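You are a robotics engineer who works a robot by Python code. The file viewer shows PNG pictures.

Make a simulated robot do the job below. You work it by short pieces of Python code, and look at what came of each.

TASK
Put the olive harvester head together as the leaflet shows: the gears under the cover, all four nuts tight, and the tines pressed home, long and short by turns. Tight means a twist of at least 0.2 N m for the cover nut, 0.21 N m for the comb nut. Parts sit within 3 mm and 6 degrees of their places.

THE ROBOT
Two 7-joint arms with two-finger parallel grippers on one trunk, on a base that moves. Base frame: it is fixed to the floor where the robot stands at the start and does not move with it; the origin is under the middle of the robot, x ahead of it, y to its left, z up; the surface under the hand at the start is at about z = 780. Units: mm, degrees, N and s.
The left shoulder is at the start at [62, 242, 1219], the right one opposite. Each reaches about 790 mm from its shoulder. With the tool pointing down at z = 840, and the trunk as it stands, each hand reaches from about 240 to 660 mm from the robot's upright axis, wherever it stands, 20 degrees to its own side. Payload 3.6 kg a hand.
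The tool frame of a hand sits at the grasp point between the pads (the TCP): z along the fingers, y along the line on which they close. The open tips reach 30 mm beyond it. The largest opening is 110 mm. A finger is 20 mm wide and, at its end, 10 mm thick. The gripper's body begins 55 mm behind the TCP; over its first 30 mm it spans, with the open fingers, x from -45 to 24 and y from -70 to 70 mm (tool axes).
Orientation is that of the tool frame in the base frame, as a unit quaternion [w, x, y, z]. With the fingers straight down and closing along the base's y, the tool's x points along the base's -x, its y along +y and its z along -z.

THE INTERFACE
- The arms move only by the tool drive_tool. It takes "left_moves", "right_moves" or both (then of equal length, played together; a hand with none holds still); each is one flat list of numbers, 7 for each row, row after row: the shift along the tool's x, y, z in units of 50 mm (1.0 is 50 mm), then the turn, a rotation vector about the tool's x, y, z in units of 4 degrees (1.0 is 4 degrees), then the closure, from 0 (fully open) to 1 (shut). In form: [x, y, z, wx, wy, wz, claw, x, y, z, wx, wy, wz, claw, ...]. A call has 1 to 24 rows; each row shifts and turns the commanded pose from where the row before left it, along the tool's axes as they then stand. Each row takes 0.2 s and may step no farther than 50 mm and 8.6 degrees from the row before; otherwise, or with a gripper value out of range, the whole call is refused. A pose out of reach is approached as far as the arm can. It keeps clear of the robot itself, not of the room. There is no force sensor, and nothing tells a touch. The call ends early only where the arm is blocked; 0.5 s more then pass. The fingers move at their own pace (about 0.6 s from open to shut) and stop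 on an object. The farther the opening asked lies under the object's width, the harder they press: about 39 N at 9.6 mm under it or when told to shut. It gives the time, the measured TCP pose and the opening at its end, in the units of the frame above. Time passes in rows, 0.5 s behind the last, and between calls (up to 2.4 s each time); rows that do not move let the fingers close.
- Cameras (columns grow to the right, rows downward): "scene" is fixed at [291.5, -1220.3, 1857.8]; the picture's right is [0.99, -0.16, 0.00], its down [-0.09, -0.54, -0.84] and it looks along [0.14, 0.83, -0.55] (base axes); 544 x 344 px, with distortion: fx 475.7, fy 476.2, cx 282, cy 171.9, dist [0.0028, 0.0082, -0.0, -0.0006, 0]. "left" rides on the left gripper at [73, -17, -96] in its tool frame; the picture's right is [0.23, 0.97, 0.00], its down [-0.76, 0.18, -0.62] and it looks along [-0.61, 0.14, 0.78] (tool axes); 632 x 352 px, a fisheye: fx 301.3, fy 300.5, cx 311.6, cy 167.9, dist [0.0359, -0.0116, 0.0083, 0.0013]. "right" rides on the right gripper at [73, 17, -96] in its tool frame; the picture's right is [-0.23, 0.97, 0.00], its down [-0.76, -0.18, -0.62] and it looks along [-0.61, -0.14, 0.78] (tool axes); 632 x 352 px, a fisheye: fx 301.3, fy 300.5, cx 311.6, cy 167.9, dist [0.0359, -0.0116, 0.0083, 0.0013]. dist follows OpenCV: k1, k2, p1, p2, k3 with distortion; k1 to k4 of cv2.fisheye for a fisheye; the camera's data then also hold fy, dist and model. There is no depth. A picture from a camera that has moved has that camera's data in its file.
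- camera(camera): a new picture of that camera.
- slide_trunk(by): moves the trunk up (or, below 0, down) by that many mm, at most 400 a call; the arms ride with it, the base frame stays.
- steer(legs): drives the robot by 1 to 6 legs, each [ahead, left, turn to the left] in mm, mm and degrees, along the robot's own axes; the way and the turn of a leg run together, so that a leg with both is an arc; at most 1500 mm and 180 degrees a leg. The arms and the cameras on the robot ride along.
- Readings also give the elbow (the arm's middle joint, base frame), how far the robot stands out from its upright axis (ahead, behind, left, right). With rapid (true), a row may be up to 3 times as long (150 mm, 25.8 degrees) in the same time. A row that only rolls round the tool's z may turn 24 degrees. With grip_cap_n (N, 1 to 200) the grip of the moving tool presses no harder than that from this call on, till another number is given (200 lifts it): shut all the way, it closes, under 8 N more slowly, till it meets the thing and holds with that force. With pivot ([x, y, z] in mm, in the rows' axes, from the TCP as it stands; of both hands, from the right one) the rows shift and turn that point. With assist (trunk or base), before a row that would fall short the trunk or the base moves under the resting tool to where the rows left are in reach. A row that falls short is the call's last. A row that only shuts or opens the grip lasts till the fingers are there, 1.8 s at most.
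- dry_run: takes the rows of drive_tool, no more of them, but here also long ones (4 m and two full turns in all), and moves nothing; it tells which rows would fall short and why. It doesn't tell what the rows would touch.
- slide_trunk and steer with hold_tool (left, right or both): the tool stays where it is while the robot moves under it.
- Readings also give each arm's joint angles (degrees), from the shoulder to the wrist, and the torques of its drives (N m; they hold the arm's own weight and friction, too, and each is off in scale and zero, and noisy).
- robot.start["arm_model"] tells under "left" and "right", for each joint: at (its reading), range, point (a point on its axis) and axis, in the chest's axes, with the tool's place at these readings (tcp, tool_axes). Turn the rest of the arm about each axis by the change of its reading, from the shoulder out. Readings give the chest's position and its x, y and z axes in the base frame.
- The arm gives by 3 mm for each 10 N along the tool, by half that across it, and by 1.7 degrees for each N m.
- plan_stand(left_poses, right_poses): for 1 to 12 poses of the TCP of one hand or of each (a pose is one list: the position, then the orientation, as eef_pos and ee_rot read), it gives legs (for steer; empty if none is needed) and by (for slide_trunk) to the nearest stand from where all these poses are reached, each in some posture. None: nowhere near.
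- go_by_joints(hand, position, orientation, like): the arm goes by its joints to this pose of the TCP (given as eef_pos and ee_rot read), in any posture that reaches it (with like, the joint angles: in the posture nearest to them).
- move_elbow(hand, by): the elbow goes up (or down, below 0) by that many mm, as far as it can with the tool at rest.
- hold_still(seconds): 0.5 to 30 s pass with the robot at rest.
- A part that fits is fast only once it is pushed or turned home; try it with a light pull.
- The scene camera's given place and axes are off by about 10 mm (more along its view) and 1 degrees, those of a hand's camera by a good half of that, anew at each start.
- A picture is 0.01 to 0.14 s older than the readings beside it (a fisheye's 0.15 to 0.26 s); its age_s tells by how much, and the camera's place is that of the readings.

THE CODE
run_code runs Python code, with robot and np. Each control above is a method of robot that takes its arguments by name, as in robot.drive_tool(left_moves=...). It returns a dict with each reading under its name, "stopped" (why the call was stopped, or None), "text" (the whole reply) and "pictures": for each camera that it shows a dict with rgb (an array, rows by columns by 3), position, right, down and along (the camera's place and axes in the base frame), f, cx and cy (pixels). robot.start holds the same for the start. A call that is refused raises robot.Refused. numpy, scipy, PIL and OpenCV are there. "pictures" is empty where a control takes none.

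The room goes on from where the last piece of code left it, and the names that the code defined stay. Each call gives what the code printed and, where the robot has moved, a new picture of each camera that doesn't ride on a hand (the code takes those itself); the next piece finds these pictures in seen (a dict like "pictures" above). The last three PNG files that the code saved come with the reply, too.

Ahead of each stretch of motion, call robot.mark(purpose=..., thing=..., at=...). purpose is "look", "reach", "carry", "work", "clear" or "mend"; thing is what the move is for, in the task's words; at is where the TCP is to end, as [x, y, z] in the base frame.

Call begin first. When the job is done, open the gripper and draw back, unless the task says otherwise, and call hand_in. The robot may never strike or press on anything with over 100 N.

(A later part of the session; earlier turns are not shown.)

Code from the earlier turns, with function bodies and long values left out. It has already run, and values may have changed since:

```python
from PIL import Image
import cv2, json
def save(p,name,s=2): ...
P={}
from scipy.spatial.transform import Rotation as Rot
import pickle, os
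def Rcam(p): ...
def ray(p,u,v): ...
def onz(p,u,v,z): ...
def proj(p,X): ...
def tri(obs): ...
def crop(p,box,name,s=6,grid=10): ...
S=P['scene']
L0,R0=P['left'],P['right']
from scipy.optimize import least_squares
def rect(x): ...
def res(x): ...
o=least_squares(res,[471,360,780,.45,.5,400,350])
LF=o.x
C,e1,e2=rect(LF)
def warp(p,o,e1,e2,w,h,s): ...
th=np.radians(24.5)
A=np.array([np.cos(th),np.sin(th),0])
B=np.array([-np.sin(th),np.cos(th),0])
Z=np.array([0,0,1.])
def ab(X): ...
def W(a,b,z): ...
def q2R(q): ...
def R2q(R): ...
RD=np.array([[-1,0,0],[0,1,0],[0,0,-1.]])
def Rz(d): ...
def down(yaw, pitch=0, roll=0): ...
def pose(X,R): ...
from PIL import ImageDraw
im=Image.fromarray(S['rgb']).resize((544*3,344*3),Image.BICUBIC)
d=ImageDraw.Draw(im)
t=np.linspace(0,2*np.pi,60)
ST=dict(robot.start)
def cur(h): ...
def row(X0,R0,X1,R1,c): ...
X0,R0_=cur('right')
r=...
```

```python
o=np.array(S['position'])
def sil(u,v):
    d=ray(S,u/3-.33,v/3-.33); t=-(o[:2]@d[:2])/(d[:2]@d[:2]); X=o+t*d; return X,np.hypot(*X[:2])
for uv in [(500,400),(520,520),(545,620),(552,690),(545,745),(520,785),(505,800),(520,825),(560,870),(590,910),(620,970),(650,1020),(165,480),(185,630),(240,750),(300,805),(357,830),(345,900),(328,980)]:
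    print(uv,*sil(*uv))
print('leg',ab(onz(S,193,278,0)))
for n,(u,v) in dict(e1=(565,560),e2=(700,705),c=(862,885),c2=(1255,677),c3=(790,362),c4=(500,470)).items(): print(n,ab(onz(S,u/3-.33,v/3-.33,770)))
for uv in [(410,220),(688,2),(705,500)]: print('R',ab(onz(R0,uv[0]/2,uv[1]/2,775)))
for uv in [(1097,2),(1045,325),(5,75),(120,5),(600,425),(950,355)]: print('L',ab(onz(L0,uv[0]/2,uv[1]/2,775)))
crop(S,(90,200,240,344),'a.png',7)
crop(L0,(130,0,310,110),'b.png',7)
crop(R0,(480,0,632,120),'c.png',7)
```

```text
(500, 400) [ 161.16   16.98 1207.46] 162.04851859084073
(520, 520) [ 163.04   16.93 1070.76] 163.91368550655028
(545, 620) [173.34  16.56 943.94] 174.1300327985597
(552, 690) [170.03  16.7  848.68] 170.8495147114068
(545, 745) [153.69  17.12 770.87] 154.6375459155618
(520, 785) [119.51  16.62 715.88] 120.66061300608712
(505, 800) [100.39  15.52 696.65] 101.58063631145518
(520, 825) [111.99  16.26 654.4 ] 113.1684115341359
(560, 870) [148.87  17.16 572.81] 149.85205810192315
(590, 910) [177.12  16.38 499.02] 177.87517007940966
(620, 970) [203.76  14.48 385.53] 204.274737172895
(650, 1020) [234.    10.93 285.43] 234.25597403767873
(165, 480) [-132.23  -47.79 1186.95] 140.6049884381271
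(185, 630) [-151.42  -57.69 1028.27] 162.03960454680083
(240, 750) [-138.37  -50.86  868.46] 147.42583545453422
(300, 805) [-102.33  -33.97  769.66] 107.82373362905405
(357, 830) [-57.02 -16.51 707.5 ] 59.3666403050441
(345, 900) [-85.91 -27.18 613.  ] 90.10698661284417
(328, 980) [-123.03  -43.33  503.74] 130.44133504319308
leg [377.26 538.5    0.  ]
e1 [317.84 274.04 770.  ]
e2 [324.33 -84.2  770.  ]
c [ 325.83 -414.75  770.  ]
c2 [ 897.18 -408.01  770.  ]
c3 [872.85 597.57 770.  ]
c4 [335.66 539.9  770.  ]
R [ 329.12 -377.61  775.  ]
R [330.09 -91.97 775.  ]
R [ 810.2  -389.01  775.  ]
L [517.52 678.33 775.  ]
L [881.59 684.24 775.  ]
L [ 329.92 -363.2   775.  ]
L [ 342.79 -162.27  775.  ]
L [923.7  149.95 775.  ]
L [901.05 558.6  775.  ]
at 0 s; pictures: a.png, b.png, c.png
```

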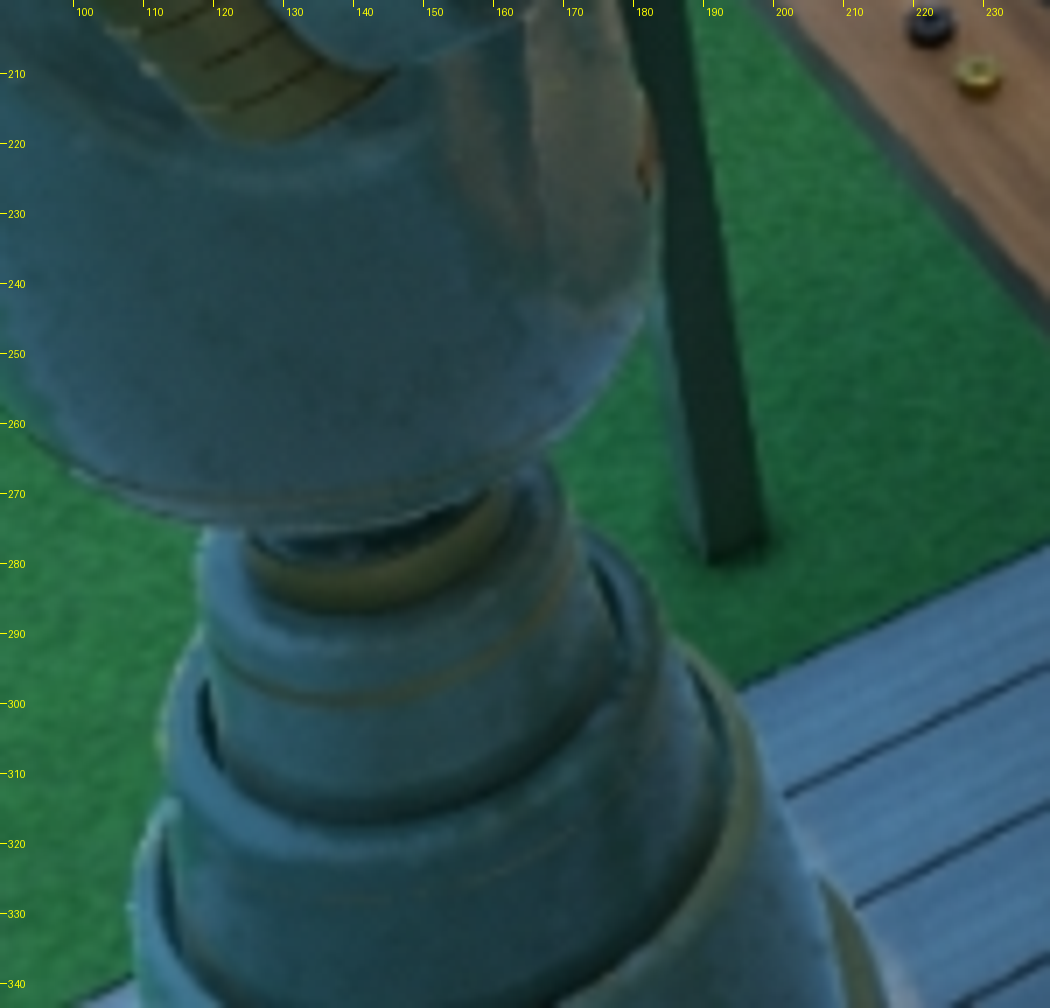

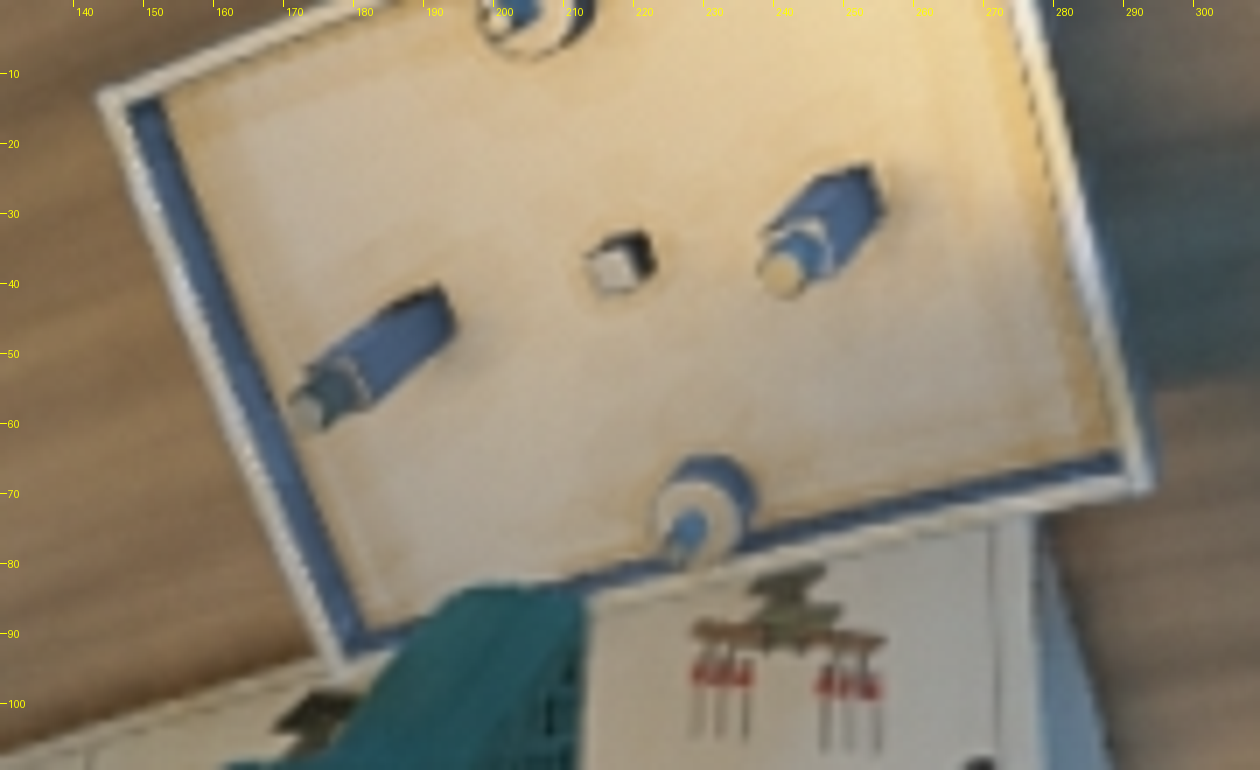

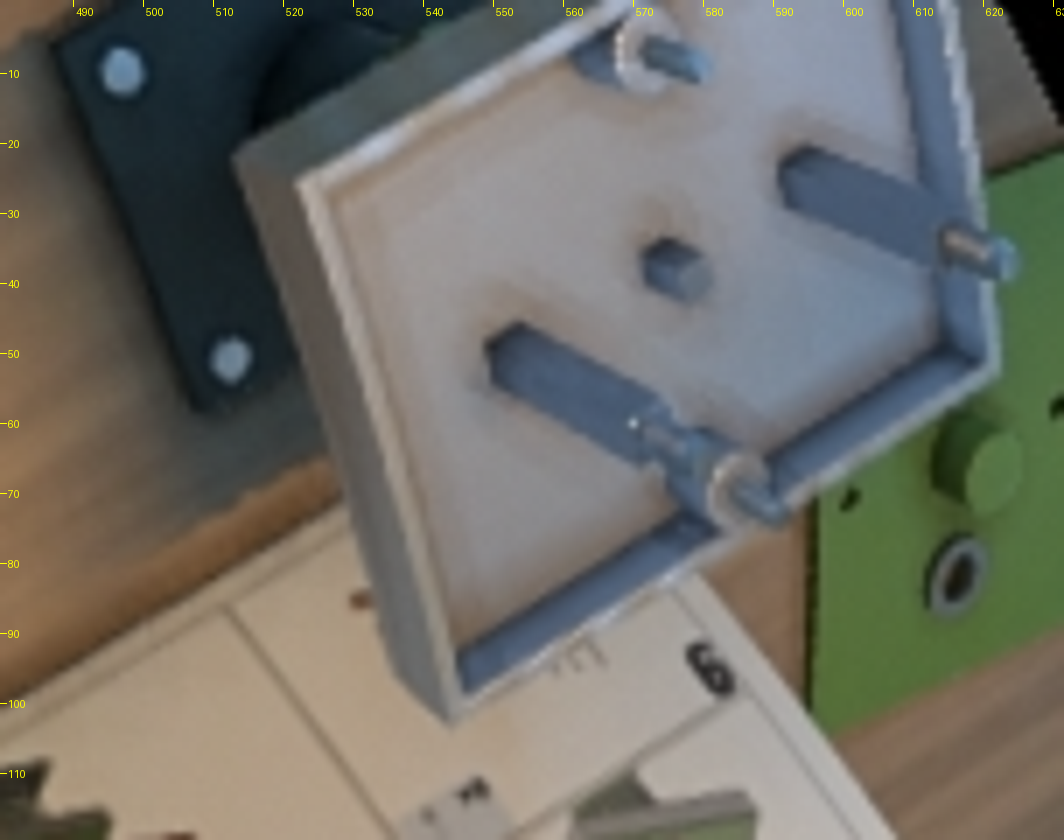

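```python
def corr(p,x):
    q=dict(p); R=Rcam(p); R2=R@Rot.from_rotvec(np.radians(x[3:6])).as_matrix()
    q['position']=np.array(p['position'])+R@x[:3]; q['right'],q['down'],q['along']=R2.T; return q
obs={ # name: {cam:(u,v)}
 'gear':dict(S=(306,238.4),L=(74.6,92.2),R=(345.6,141.8)),
 'lBR':dict(S=(325.5,234.5),L=(88,122),R=(362,171)),
 'lBL':dict(S=(261,180),L=(278,74)),
 'lTR':dict(S=(362.5,157.5),L=(66,269)),
 'sq':dict(S=(293.8,268.6),L=(16.8,58),R=(249.8,127.2)),
 'h5':dict(S=(266.2,242.6),L=(60.5,25),R=(324.8,68.2)),
 'mot':dict(L=(217,38),R=(577.5,39.5)),
 'shL':dict(L=(241.5,39),R=(622.5,36.5)),
 'hc1':dict(L=(143.5,12.5),R=(522.5,25.5),S=(241.5,183.2)),
 'hc2':dict(L=(177.5,97),R=(544,103),S=(269,170)),
 'hc3':dict(L=(294.5,70),R=(622.5,53)),
 'knob':dict(L=(376,109),R=(621,66),S=(263,156.7)),
 'b1':dict(R=(497,9.7),S=(244.5,200.6)),
 'b2':dict(R=(512.5,50.7),S=(261.3,194.2)),
}
names=list(obs);C0=dict(S=S,L=L0,R=R0)
x0=np.r_[np.zeros(18),np.concatenate([tri([(C0[c],*uv) for c,uv in obs[n].items()])[0] for n in names])]
def res(x):
    C=dict(S=corr(S,x[:6]),L=corr(L0,x[6:12]),R=corr(R0,x[12:18])); r=[]
    for i,n in enumerate(names):
        for c,uv in obs[n].items(): r+=list(proj(C[c],x[18+3*i:21+3*i])-uv)
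    return np.r_[r,x[:6]/[10,10,20,1,1,1],x[6:18]/np.tile([4,4,4,.5,.5,.5],2)]
o=least_squares(res,x0,loss='soft_l1');x=o.x;print(x[:18].reshape(3,6));print(np.abs(o.fun).max(),o.fun.std())
for i,n in enumerate(names): print(n,ab(x[18+3*i:21+3*i]))
SC=x[:6].copy();S1=corr(S,SC);L1=corr(L0,x[6:12]);R1=corr(R0,x[12:18])
for n,(u,v) in dict(nutk=(668,608),nuty=(688,630),nutk2=(637,527),y1=(1163,626),y2=(1190,660),tblc=(862,885),tblc2=(1255,677),tbl3=(790,362),poleR=(1245,675),rack=(565,440),rack2=(500,450)).items():
    print(n,ab(onz(S1,u/3-.33,v/3-.33,785 if n[0] in 'ny' else 775)))
for n,uv in dict(gear2=(863,22),cov=(752,212),bar2=(673,388),bar2b=(580,398),pole=(1033,330),edge=(600,425)).items(): print(n,ab(onz(L1,uv[0]/2,uv[1]/2,785)))
```

```text
[[-1.16  0.4  -1.89  1.01 -0.56  0.56]
 [-0.63  2.9  -1.71 -0.15 -0.19 -0.39]
 [ 0.29 -2.89  1.69  0.05 -0.21 -0.18]]
2.4283660823478783 0.47330902783308004
gear [ 514.29 -219.95  794.07]
lBR [ 587.36 -233.33  789.25]
lBL [592.44 185.65 791.71]
lTR [ 735.69 -231.77 1048.16]
sq [ 391.65 -323.54  803.65]
h5 [ 385.78 -169.52  801.11]
mot [492.52 148.17 904.42]
shL [492.21 189.14 948.11]
hc1 [433.1   69.94 906.96]
hc2 [551.33  70.15 908.35]
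hc3 [551.75 228.47 908.22]
knob [681.43 333.55 800.46]
b1 [453.03  97.9  792.95]
b2 [529.25  98.84 791.63]
nutk [382.89 146.74 785.  ]
nuty [381.54  90.16 785.  ]
nutk2 [437.7 344.7 785. ]
y1 [ 876.61 -243.25  785.  ]
y2 [ 854.46 -311.96  785.  ]
tblc [ 326.99 -379.48  775.  ]
tblc2 [ 904.78 -371.48  775.  ]
tbl3 [901.16 685.82 775.  ]
poleR [ 897.81 -361.99  775.  ]
rack [465.84 653.46 775.  ]
rack2 [369.56 682.15 775.  ]
gear2 [529.69 439.89 785.  ]
cov [683.91 335.91 785.  ]
bar2 [878.21 237.92 785.  ]
bar2b [874.14 136.91 785.  ]
pole [877.61 657.74 785.  ]
edge [920.21 148.78 785.  ]
at 0 s; pictures: none, as the robot has not moved
```

```python
PICS=[]
def upd(r):
    for k,v in r.items():
        if k not in('pictures',): ST[k]=v
    return r
def snap(c,tag=''):
    r=robot.camera(camera=c); p=dict(r['pictures'][c]); p['cam']=c; p['tag']=tag
    if c!='scene':
        p['tcp']=np.array(r.get(c+'_eef_pos',ST[c+'_eef_pos']),float); p['q']=r.get(c+'_ee_rot',ST[c+'_ee_rot']); p['w']=r.get(c+'_grip_width',ST[c+'_grip_width'])
    p['id']=len(PICS); PICS.append(p); pickle.dump(p,open(f'pic{p["id"]}.pkl','wb')); return p
for c,p in (('scene',S),('left',L0),('right',R0)):
    p['cam']=c;p['tag']='start';p['id']=len(PICS);PICS.append(p)
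    if c!='scene': p['tcp']=np.array(ST[c+'_eef_pos']);p['q']=ST[c+'_ee_rot'];p['w']=110.
def leg_to(a,b,psi):
    x,y,h=ST['robot x, y, heading']; T=W(a,b,0)[:2]-[x,y]; dh=24.5+psi-h
    ang=np.radians(h+dh/2); c,s=np.cos(ang),np.sin(ang); k=np.sinc(np.radians(dh/2)/np.pi)
    return [float((c*T[0]+s*T[1])/k),float((-s*T[0]+c*T[1])/k),float(dh)]
lg=leg_to(175,-50,38);print(lg)
X,_=cur('right'); 
robot.mark(purpose='reach',thing='pinion gear',at=[float(v) for v in W(175,-50,0)+Rz(62.3)@X])
r=upd(robot.steer(legs=[lg]));print(r['text'])
print(ab(np.r_[ST['robot x, y, heading'][:2],0]))
l=snap('left');rr=snap('right');save(l,'l.png');save(rr,'r.png')
```

```text
[178.08973947856856, -69.63632489211926, 62.3]
t: 2.9
left_eef_pos: [-30.1, 553.6, 1149.9]
left_ee_rot: [-0.001, -0.499, 0.867, 0.0]
left_grip_width: 110.0
left_joint angles: [66.1, 85.2, -33.9, 114.1, 161.8, -151.7, 92.8]
left_joint torques: [7.24, 5.35, 5.99, -0.45, 0.08, -0.21, -0.14]
left_elbow: [-244.0, 397.3, 1219.9]
right_eef_pos: [351.0, 329.6, 1124.6]
right_ee_rot: [0.0, -0.499, 0.867, 0.0]
right_grip_width: 110.1
right_joint angles: [123.1, 12.4, -97.8, 110.5, 142.7, -95.7, 123.1]
right_joint torques: [16.72, 1.43, 7.02, -1.86, 0.03, 0.19, 0.07]
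right_elbow: [594.5, 179.0, 1352.2]
trunk travel left (down, up): [-335.0, 428.0]
robot x, y, heading: [178.5, 26.4, 60.0]
stands out: [422.0, 325.0, 617.0, 339.0]
chest position: [202.1, 61.6, 1222.0]
chest axes: [[0.4986, 0.8586, -0.119], [-0.8648, 0.5022, 0.0001], [0.0598, 0.1028, 0.9929]]
[173.38 -50.     0.  ]
at 3 s; pictures: scene, l.png, r.png
```

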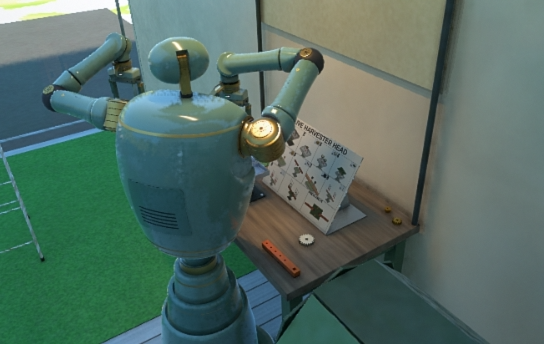

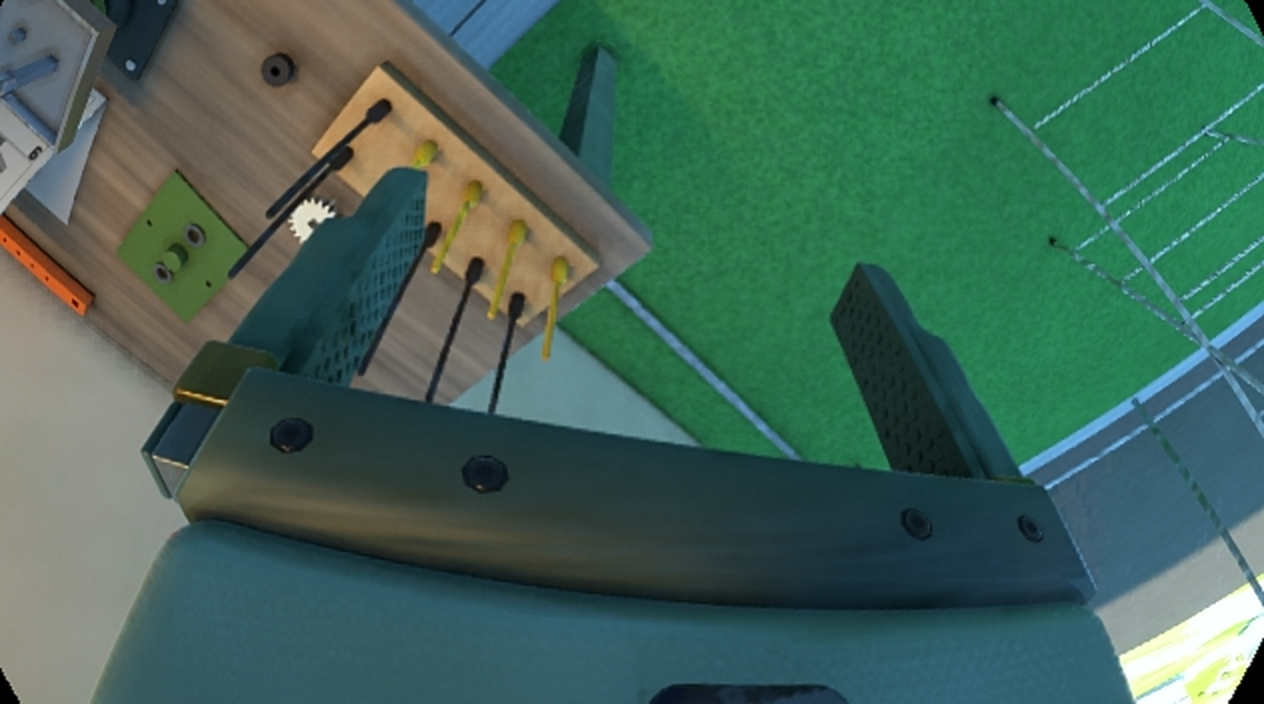

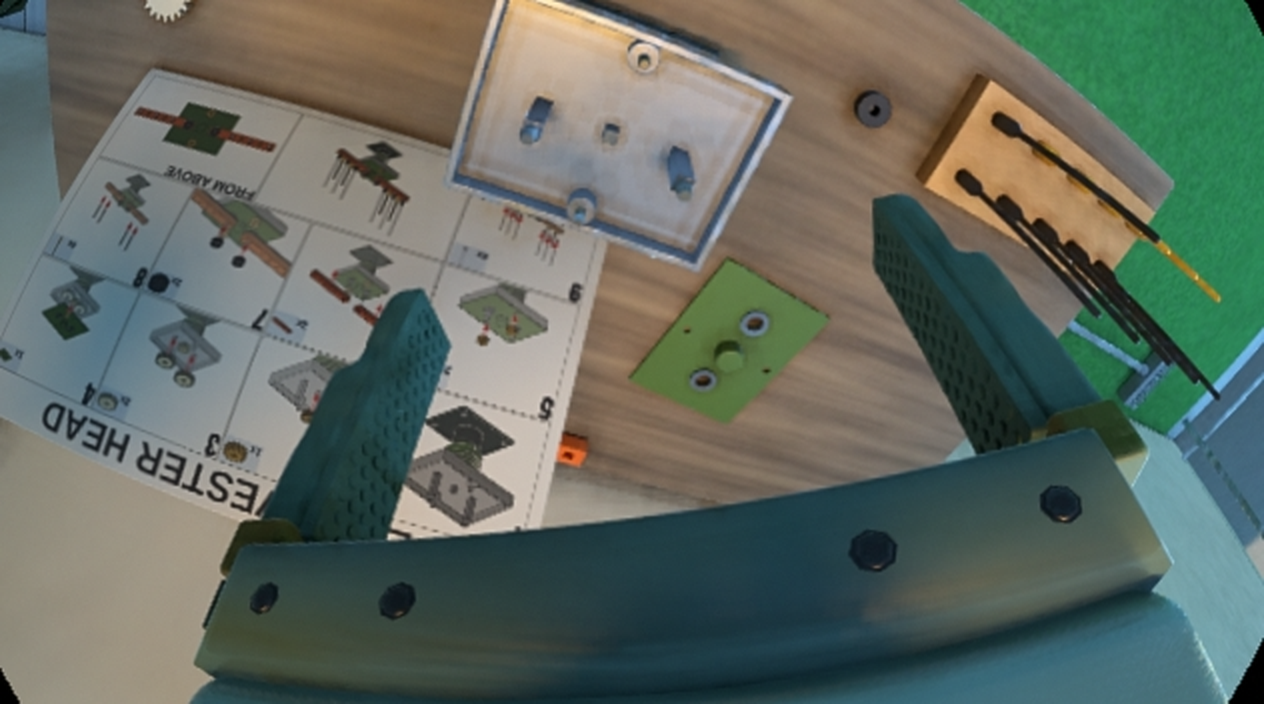

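```python
l3,r4=PICS[3],PICS[4]
o_=W(736,186,1048); 
Image.fromarray(warp(r4,o_+B*15,-B,(W(589,186,790)-o_)/297,450,310,3.4)).save('a.png')
crop(r4,(210,0,410,145),'b.png',7)
crop(l3,(110,10,340,220),'c.png',5)
```

```text
at 3 s; pictures: a.png, b.png, c.png
```

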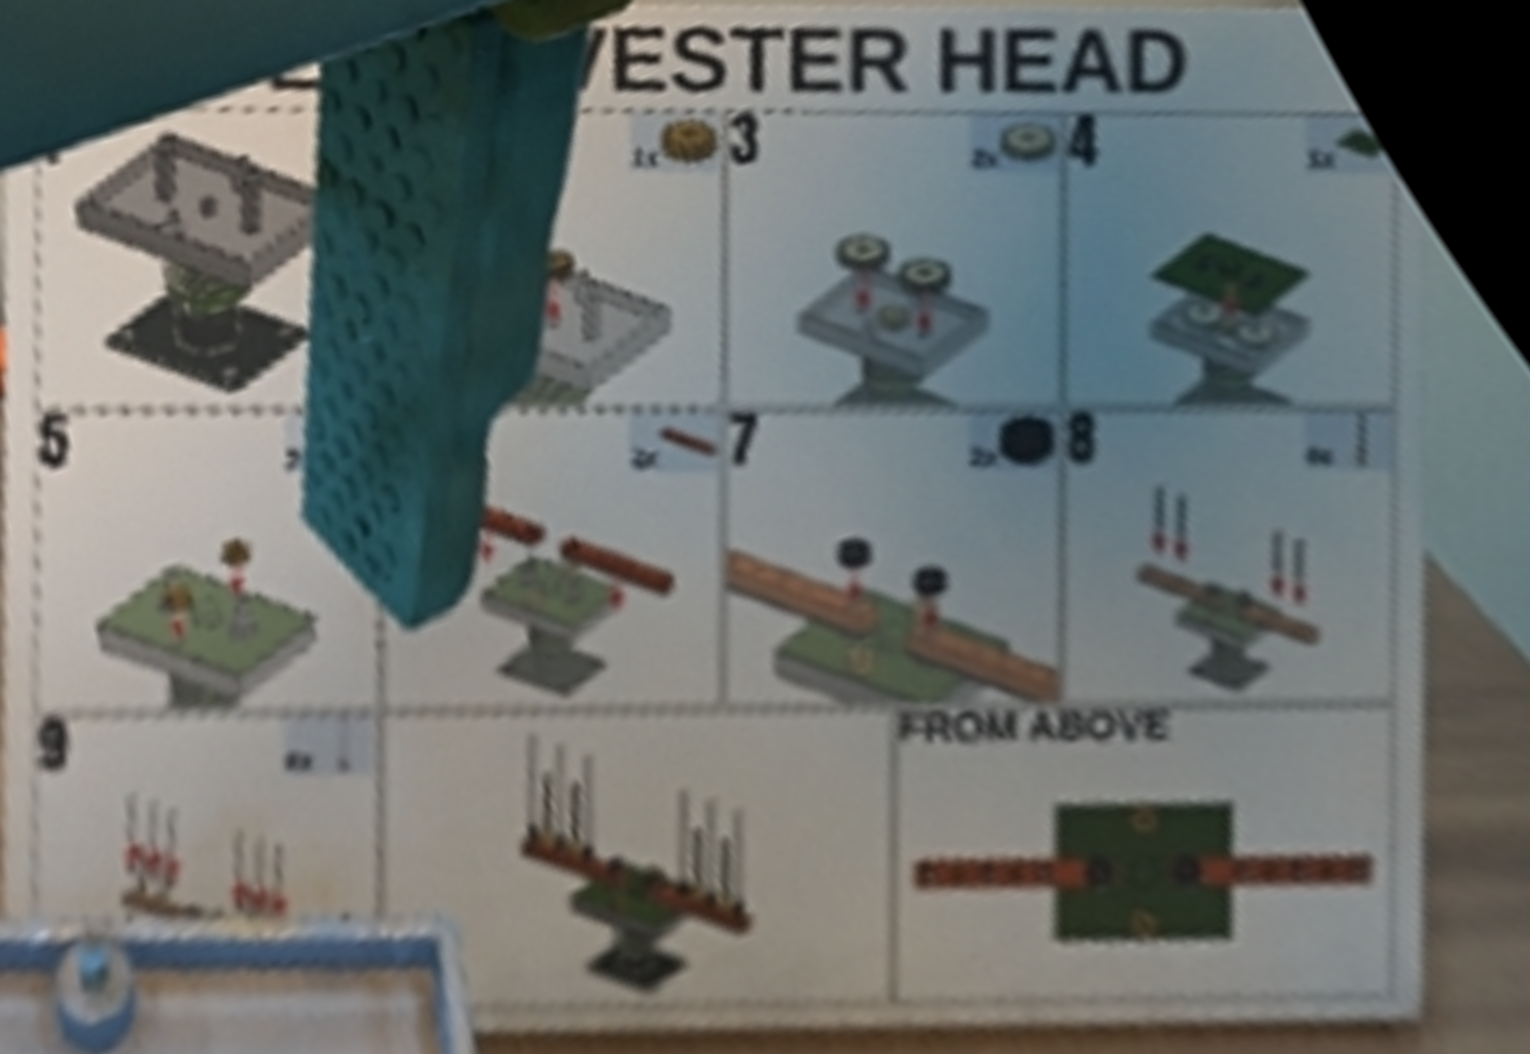

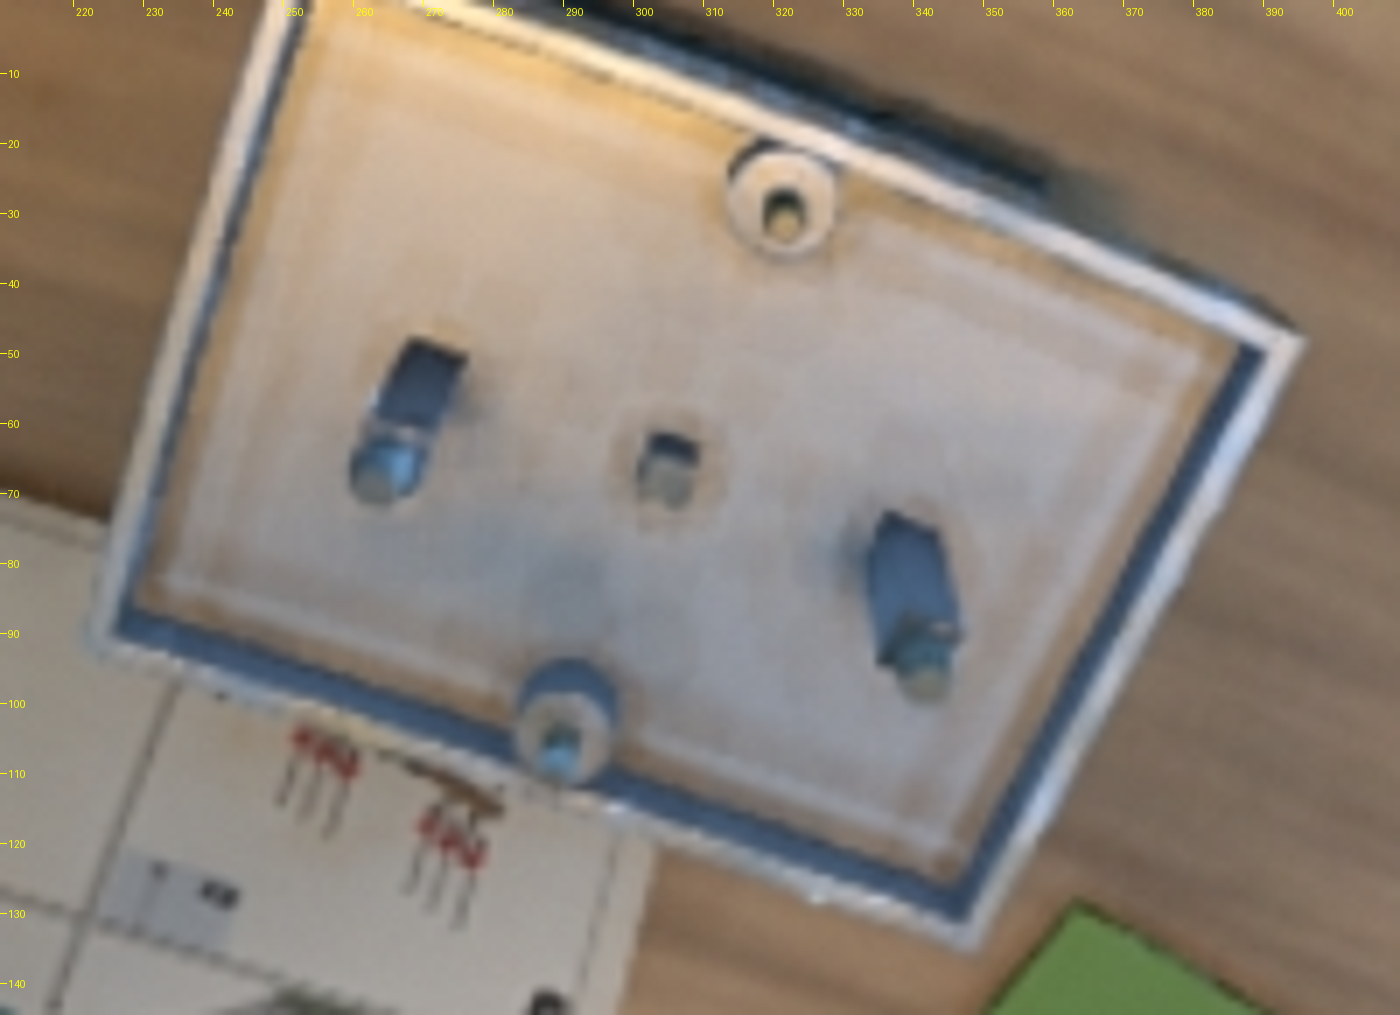

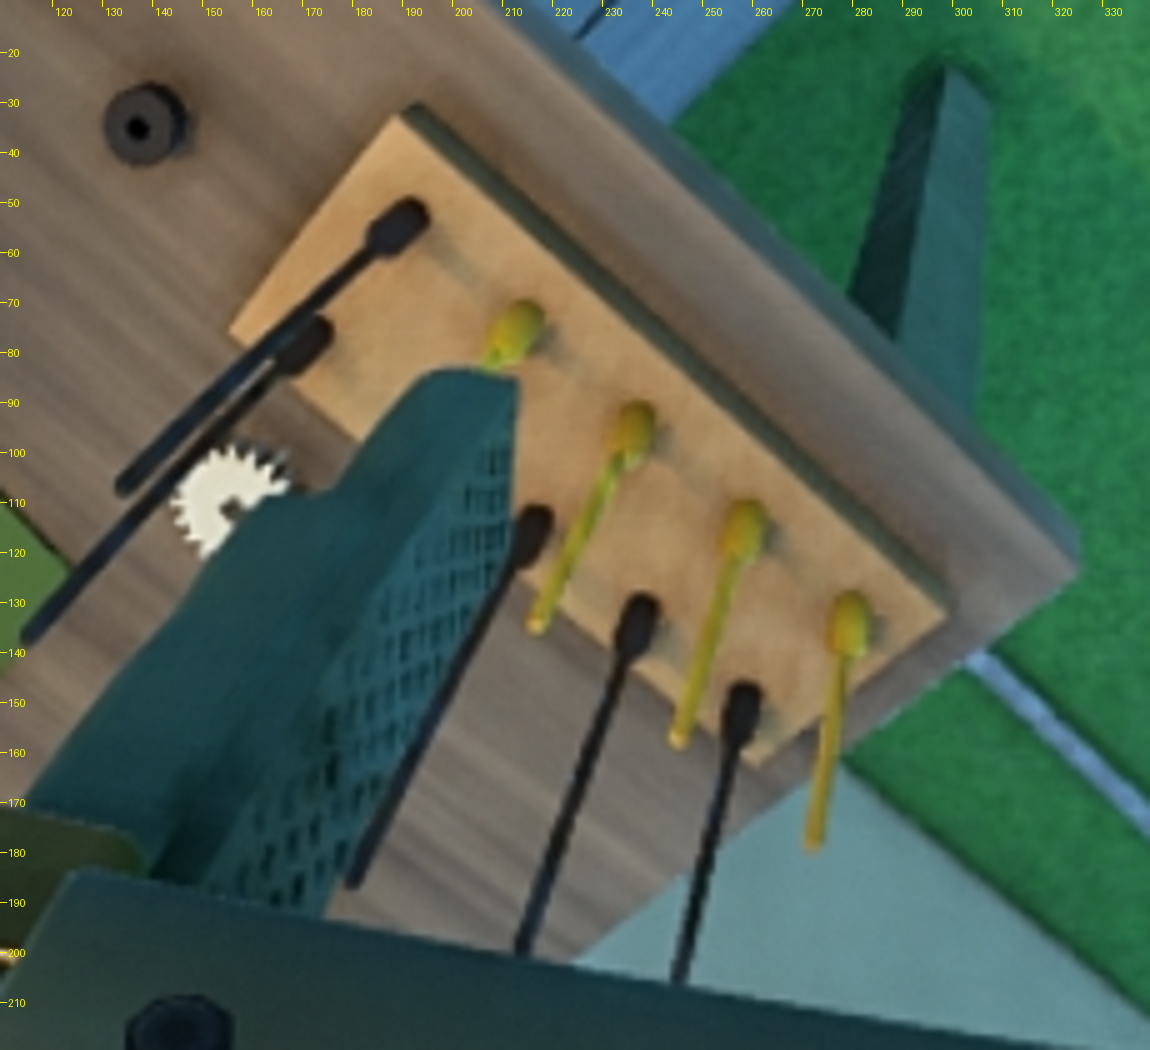

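```python
for uv in [(562,322),(630,385),(700,445)]: print('wall',ab(onz(l3,uv[0]/2,uv[1]/2,0)))
for uv in [(478,383),(510,365),(538,354)]: print('wallR',ab(onz(R0,uv[0]/2,uv[1]/2,0)))
print('leg',ab(onz(l3,299,22,0)))
AM=robot.start['arm_model']
def chest(): return np.array(ST['chest position'],float),np.array(ST['chest axes'],float).T
def rotm(ax,t):
    K=np.array([[0,-ax[2],ax[1]],[ax[2],0,-ax[0]],[-ax[1],ax[0],0]]); return np.eye(3)+np.sin(t)*K+(1-np.cos(t))*K@K
def fk(h,q,ch=None):
    m=AM[h]; cp,cR=ch or chest(); R=np.eye(3);t=np.zeros(3);pts=[];axs=[]
    for i in range(7):
        ax=np.array(m['axis'][i]);ax=ax/np.linalg.norm(ax);p=np.array(m['point'][i])
        pts.append(cp+cR@(R@p+t));axs.append(cR@R@ax)
        Ri=rotm(ax,np.radians(q[i]-m['at'][i])); t=t+R@(p-Ri@p); R=R@Ri
    return cp+cR@(R@np.array(m['tcp'])+t),cR@R@np.array(m['tool_axes']).T,np.array(pts),np.array(axs)
def ik(h,X,R,q0,ch=None,it=60):
    q=np.array(q0,float);rg=np.array(AM[h]['range'])
    for i in range(it):
        x,r,pts,axs=fk(h,q,ch); e=np.r_[X-x,200*Rot.from_matrix(R@r.T).as_rotvec()]
        if np.linalg.norm(e)<.05: break
        J=np.r_[np.cross(axs,x-pts).T,200*axs.T]
        dq=np.degrees(J.T@np.linalg.solve(J@J.T+100*np.eye(6),e)); dq*=min(1,15/np.abs(dq).max()); q=np.clip(q+dq,rg[:,0],rg[:,1])
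    return q,np.linalg.norm(e)
for h in('left','right'):
    x,r,pts,axs=fk(h,ST[h+'_joint angles']); print(x,ST[h+'_eef_pos'],pts[3],ST[h+'_elbow'],ab(pts[1]))
def dtool(yaw,pitch=0,roll=0): return down(24.5+yaw,pitch,roll)
def dry(h,poses):
    X,R=cur(h);rows=[]
    for X1,R1 in poses: rows+=row(X,R,X1,R1,0);X,R=X1,R1
    return robot.dry_run(**{h+'_moves':[float(v) for v in rows]})['text']
for nm,X in (('pin',W(854,-312,818)),('nut',W(877,-243,818))):
  for yaw in (30,0,-30):
    q=np.array(ST['right_joint angles']);X0,R0_=cur('right')
    for s in np.linspace(0,1,12):
        q,e=ik('right',X0+(X-X0)*s,dtool(35+(yaw-35)*s),q)
    x,r,pts,axs=fk('right',q)
    print(nm,yaw,q,round(e,1),'elbow',ab(pts[3]),dry('right',[(X+[0,0,150],dtool(yaw)),(X,dtool(yaw))]))
```

```text
wall [ 899.21 1067.66    0.  ]
wall [ 914.51 1354.87    0.  ]
wall [ 921.5  1698.83    0.  ]
wallR [  915.13 -1114.73     0.  ]
wallR [ 922.1 -993.     0. ]
wallR [ 939.85 -904.63    0.  ]
leg [350.06 610.52   0.  ]
[ -29.74  553.92 1151.17] [-30.1, 553.6, 1149.9] [-240.19  397.24 1219.26] [-244.0, 397.3, 1219.9] [  85.44  180.38 1220.01]
[ 350.61  328.59 1124.58] [351.0, 329.6, 1124.6] [ 595.49  179.9  1353.98] [594.5, 179.0, 1352.2] [ 365.3  -213.92 1219.85]
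pin 30 [  79.29   71.51 -111.25   63.22  120.67  -63.12   10.78] 0.0 elbow [ 625.92 -381.16 1172.09] every row is in reach
pin 0 [  82.27   71.1  -115.85   63.22  122.21  -61.81   40.01] 0.0 elbow [ 627.95 -378.97 1175.79] every row is in reach
pin -30 [  85.15   70.6  -120.4    63.23  123.83  -60.48   69.19] 0.0 elbow [ 630.03 -376.59 1179.51] every row is in reach
nut 30 [  76.89   62.21 -104.18   57.27  118.85  -68.46   17.53] 0.0 elbow [ 646.08 -336.88 1154.95] every row is in reach
nut 0 [  79.59   61.84 -109.1    57.27  120.96  -66.76   46.65] 0.0 elbow [ 648.23 -334.4  1159.83] every row is in reach
nut -30 [  82.2    61.36 -113.96   57.28  123.15  -65.07   75.68] 0.0 elbow [ 650.37 -331.64 1164.63] every row is in reach
at 3 s; pictures: scene
```

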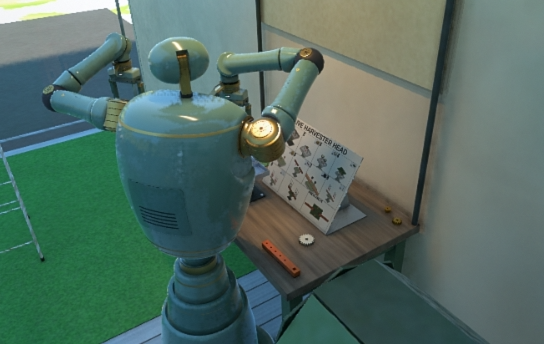

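```python
def overlay(p,box,lines,name,s=8):
    crop(p,box,name,s); im=Image.open(name); d=ImageDraw.Draw(im)
    for L,c in lines:
        uv=(proj(p,np.array(L))+.5-np.array(box[:2]))*s
        if len(uv)==1: u,v=uv[0]; d.line([u-5,v,u+5,v],fill=c);d.line([u,v-5,u,v+5],fill=c)
        else: d.line([tuple(q) for q in uv],fill=c)
    im.save(name)
T=np.array([351.7,448.1,1150.6])
ln=[([T+[x,0,-30],T+[x,0,260]],c) for x,c in((0,'red'),(45,'yellow'),(70,'cyan'),(-73,'yellow'),(-110,'cyan'))]+[([T+[-110,0,z],T+[70,0,z]],'white') for z in(0,55,96,190)]
overlay(S1,(180,20,260,110),ln,'a.png',11)
crop(PICS[0],(365,185,430,245),'b.png',14)
```

```text
at 3 s; pictures: a.png, b.png
```

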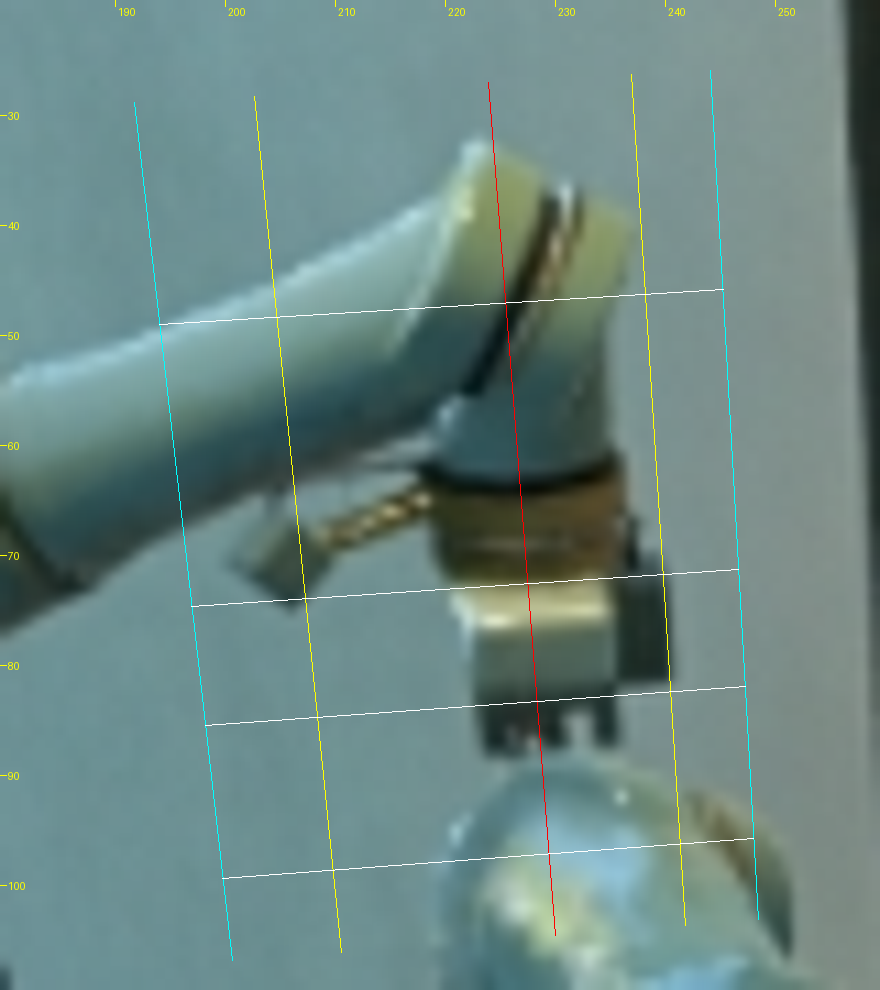

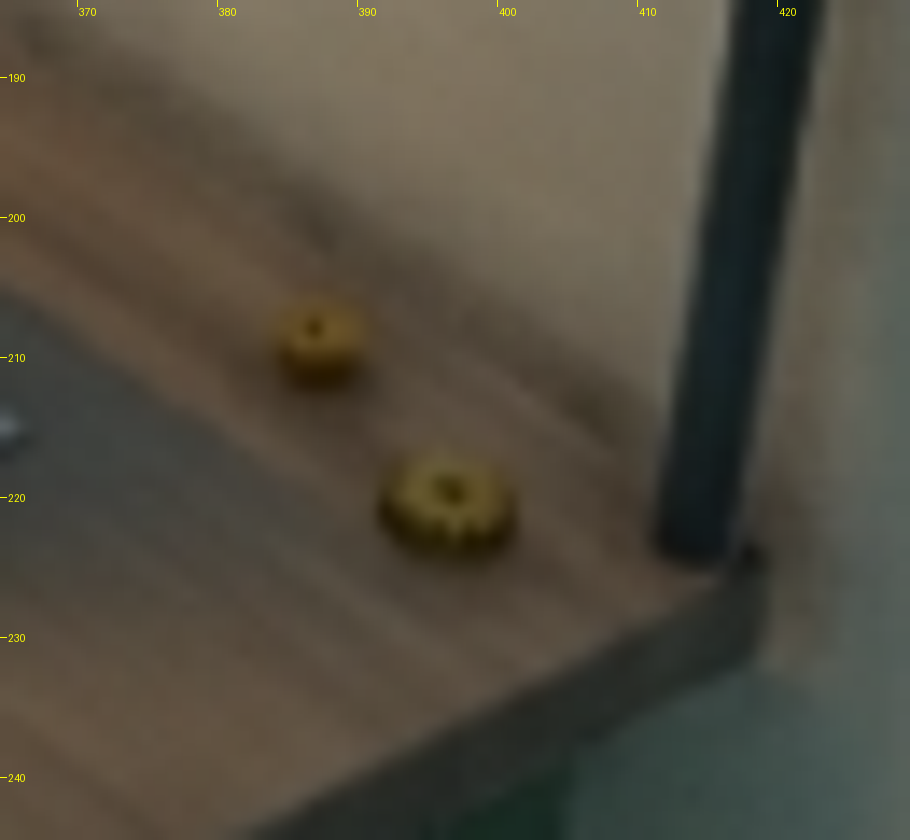

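```python
from scipy.ndimage import gaussian_filter1d
CMD={h:cur(h) for h in('left','right')}; CLAW={'left':0.,'right':0.}
def cw(w): return float(np.clip(1-w/110,0,1))
def traj(h,wps,v=44,w=7.5,blend=.7,nmin=2,n=None):
    # wps: (X,R[,claw]); returns list of (X,R,claw)
    X,R=CMD[h];c=CLAW[h];D=[];S_=[0.];K=[(X,R,c)]
    for wp in wps:
        X1=np.array(wp[0],float);R1=wp[1] if wp[1] is not None else R;c1=wp[2] if len(wp)>2 and wp[2] is not None else c
        vv=wp[3] if len(wp)>3 else v
        ang=np.degrees(Rot.from_matrix(R.T@R1).magnitude()); S_.append(S_[-1]+max(np.linalg.norm(X1-X)/vv,ang/w,1e-3));K.append((X1,R1,c1));X,R,c=X1,R1,c1
    T=S_[-1];M=max(int(T*20),20);s=np.linspace(0,T,M);arr=[];qp=None
    for t in s:
        i=min(np.searchsorted(S_,t,side='right')-1,len(K)-2);f=(t-S_[i])/(S_[i+1]-S_[i]);a,b=K[i],K[i+1]
        q=Rot.from_matrix(a[1]@Rot.from_rotvec(f*Rot.from_matrix(a[1].T@b[1]).as_rotvec()).as_matrix()).as_quat()
        if qp is not None and q@qp<0:q=-q
        qp=q;arr.append(np.r_[a[0]+f*(b[0]-a[0]),q,a[2]+f*(b[2]-a[2])])
    arr=np.array(arr)
    if len(wps)>1 and blend>0:
        sg=blend*(M-1)/T; pad=min(int(4*sg)+1,M-1)
        ext=np.r_[2*arr[0]-arr[pad:0:-1],arr,2*arr[-1]-arr[-2:-pad-2:-1]]
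        arr=gaussian_filter1d(ext,sg,axis=0,mode='nearest',radius=pad)[pad:pad+M]
    N=n or max(nmin,int(np.ceil(T+min(1.2,T*.5)))); vel=np.minimum(1,np.minimum(np.arange(N)+1,N-np.arange(N))*.55) if N>2 else np.ones(N)
    while not n and T/vel.sum()>1.04:
        N+=1; vel=np.minimum(1,np.minimum(np.arange(N)+1,N-np.arange(N))*.55)
    tt=np.cumsum(vel)/vel.sum()*T; out=[]
    for t in tt:
        r=np.array([np.interp(t,s,arr[:,j]) for j in range(8)]); out.append((r[:3],Rot.from_quat(r[3:7]).as_matrix(),float(np.clip(r[7],0,1))))
    out[-1]=K[-1]; return out
def rows_of(h,tr):
    X,R=CMD[h];rows=[]
    for X1,R1,c in tr: rows.append([float(v) for v in row(X,R,X1,R1,c)]);X,R=X1,R1
    return rows
def err(h):
    X,R=cur(h);Xc,Rc=CMD[h]; e=Rot.from_matrix(R@Rc.T).as_rotvec(); return ab(X-Xc),np.degrees(ab(e))
def show(h):
    X,R=cur(h);e=err(h); yaw=np.degrees(np.arctan2(-R[1,0],-R[0,0]))-24.5
    print(h,'t',ST['t'],'ab',ab(X),'yaw %.1f'%yaw,'err',e[0],e[1],'w',ST[h+'_grip_width'],'\n   q',ST[h+'_joint angles'],'tq',ST[h+'_joint torques'],'elb',ab(np.array(ST[h+'_elbow'])),'chest z',ST['chest position'][2])
def play(trs,quiet=False,**kw):
    N=max(len(t) for t in trs.values())
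    for h in trs: trs[h]=trs[h]+[trs[h][-1]]*(N-len(trs[h]))
    for i in range(0,N,24):
        args={h+'_moves':sum(rows_of(h,t[i:i+24]),[]) for h,t in trs.items()}
        r=upd(robot.drive_tool(**args,**kw))
        for h,t in trs.items(): CMD[h]=t[min(i+23,N-1)][:2];CLAW[h]=t[min(i+23,N-1)][2]
        if r['stopped']:
            print('STOPPED',r['stopped']);print(r['text'])
            for h in trs: CMD[h]=cur(h)
            raise RuntimeError('stopped')
    extra=[k for k in r if k not in robot.start]
    if extra: print({k:r[k] for k in extra})
    if not quiet:
        for h in trs: show(h)
    return r
def go(h,wps,v=44,w=7.5,blend=.7,n=None,quiet=False,**kw): return play({h:traj(h,wps,v,w,blend,n=n)},quiet,**kw)
def mark(p,t,X): robot.mark(purpose=p,thing=t,at=[float(v) for v in X])
X1=W(640,-340,1100)
tr=traj('right',[(W(560,-120,1130),dtool(12)),(X1,dtool(-5),cw(70))]);print(len(tr))
print(robot.dry_run(right_moves=sum(rows_of('right',tr),[]))['text'])
mark('reach','pinion gear',X1)
r=play({'right':tr});print(r['text'])
p=snap('right');save(p,'r.png');print(p['id'])
```

```text
14
right hand would fall short: row 7, 8, 9 (row 7: joint 4 at its end (1 is at the shoulder); short by 9.0 mm and 1.0 degrees; another posture of the arm reaches the last pose; with assist the robot looks for a place from which the rows are in reach)
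{'right hand out of reach, approached as far as the arm can': 'row 8 (row 8: joint 4 at its end (1 is at the shoulder); short by 40.0 mm and 3.0 degrees)', "right joints allow a turn about the tool's z of": [60.0, -320.0]}
right t 4.9 ab [ 548.13  -93.86 1130.8 ] yaw 14.1 err [-91.87 246.14  30.8 ] [ 0.    0.   19.14] w 106.9 
   q [139.0, 67.5, -108.8, 144.0, 150.8, -109.2, 130.2] tq [10.5, -5.36, 4.7, -2.61, 0.1, 0.16, 0.15] elb [ 615.35 -378.24 1308.4 ] chest z 1221.8
t: 4.9
left_eef_pos: [-30.4, 553.4, 1149.8]
left_ee_rot: [0.0, -0.498, 0.867, 0.0]
left_grip_width: 110.0
left_joint angles: [66.2, 85.2, -34.0, 114.1, 161.9, -151.8, 92.9]
left_joint torques: [6.96, 5.33, 6.1, -0.78, 0.03, -0.16, -0.12]
left_elbow: [-240.4, 397.9, 1218.5]
right_eef_pos: [537.7, 141.9, 1130.8]
right_ee_rot: [0.0, -0.331, 0.944, 0.0]
right_grip_width: 106.9
right_joint angles: [139.0, 67.5, -108.8, 144.0, 150.8, -109.2, 130.2]
right_joint torques: [10.5, -5.36, 4.7, -2.61, 0.1, 0.16, 0.15]
right_elbow: [716.8, -89.0, 1308.4]
right hand out of reach, approached as far as the arm can: row 8 (row 8: joint 4 at its end (1 is at the shoulder); short by 40.0 mm and 3.0 degrees)
right joints allow a turn about the tool's z of: [60.0, -320.0]
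trunk travel left (down, up): [-335.0, 428.0]
robot x, y, heading: [178.3, 26.3, 59.9]
stands out: [401.0, 325.0, 617.0, 584.0]
chest position: [202.5, 60.2, 1221.8]
chest axes: [[0.4996, 0.8581, -0.1184], [-0.8642, 0.5031, -0.0002], [0.0594, 0.1025, 0.993]]
5
at 5 s; pictures: scene, r.png
```

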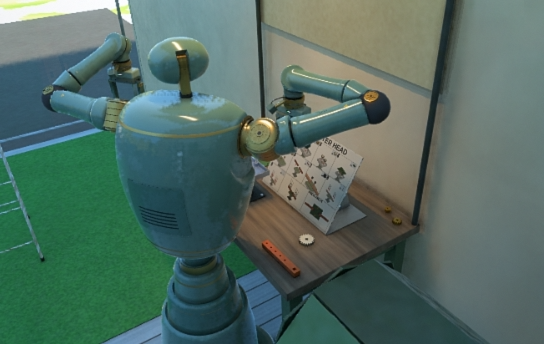

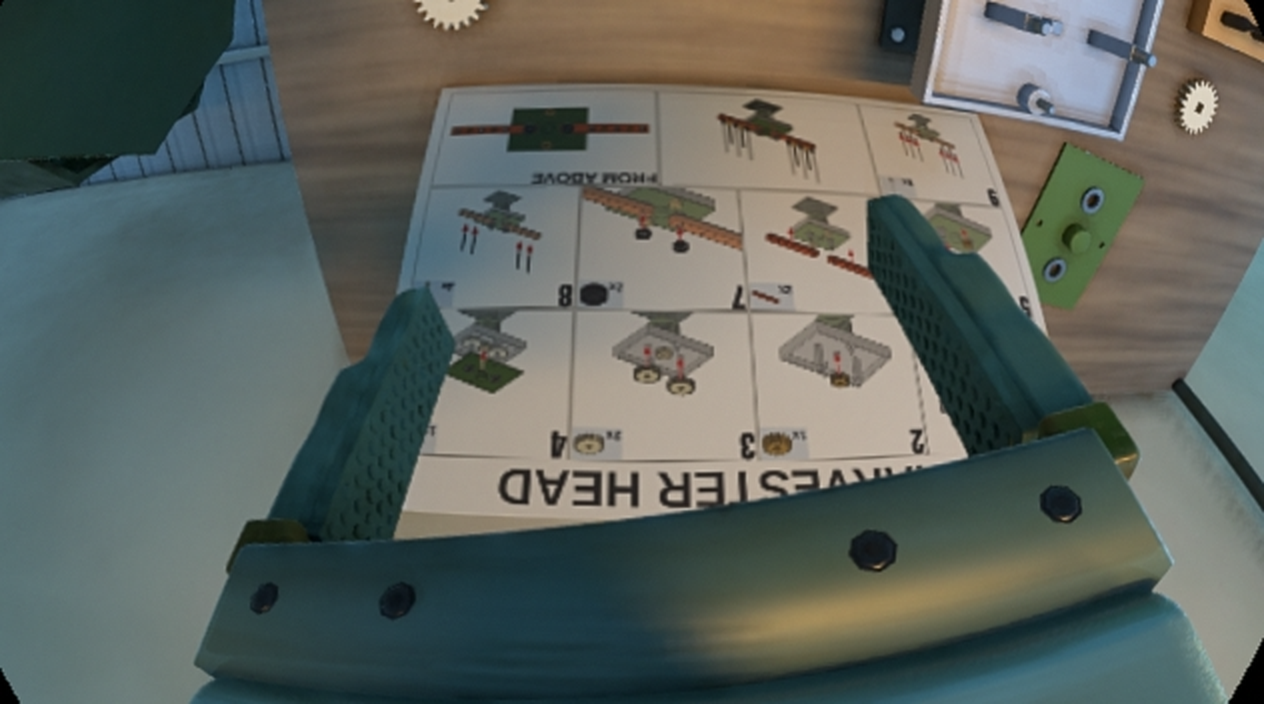

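```python
def play(trs,quiet=False,check=True,**kw):
    N=max(len(t) for t in trs.values())
    for h in trs: trs[h]=trs[h]+[trs[h][-1]]*(N-len(trs[h]))
    for i in range(0,N,24):
        args={h+'_moves':sum(rows_of(h,t[i:i+24]),[]) for h,t in trs.items()}
        if check:
            tx=robot.dry_run(**args)['text']
            if 'every row is in reach' not in tx: raise RuntimeError('dry: '+tx)
        r=upd(robot.drive_tool(**args,**kw))
        for h,t in trs.items(): CMD[h]=t[min(i+23,N-1)][:2];CLAW[h]=t[min(i+23,N-1)][2]
        extra={k:r[k] for k in r if k not in robot.start and 'joints allow' not in k}
        if r['stopped'] or any('reach' in k for k in extra):
            print('STOPPED',r['stopped']);print(r['text'])
            for h in trs: CMD[h]=cur(h);show(h)
            raise RuntimeError('stopped')
        if extra: print(extra)
    if not quiet:
        for h in trs: show(h); print('   roll room',[r[k] for k in r if 'joints allow' in k and h in k])
    return r
CMD['right']=cur('right');CLAW['right']=cw(107)
X1=W(790,-338,950)
mark('reach','pinion gear',X1)
r=go('right',[(W(650,-200,1125),dtool(5)),(W(690,-350,1090),dtool(-3),cw(75)),(X1,dtool(-8),cw(65))])
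p=snap('right');save(p,'r.png');print(p['id'])
```

```text
right t 8.9 ab [ 793.95 -333.58  951.3 ] yaw -7.8 err [3.95 4.42 1.3 ] [-0.55  0.16  0.18] w 64.6 
   q [126.9, 96.2, -131.3, 94.1, 114.4, -95.0, 71.2] tq [7.98, -8.27, 7.65, 0.06, 0.02, 0.14, 0.11] elb [ 545.45 -470.13 1197.  ] chest z 1223.6
   roll room [[100.0, -240.0]]
6
at 9 s; pictures: scene, r.png
```

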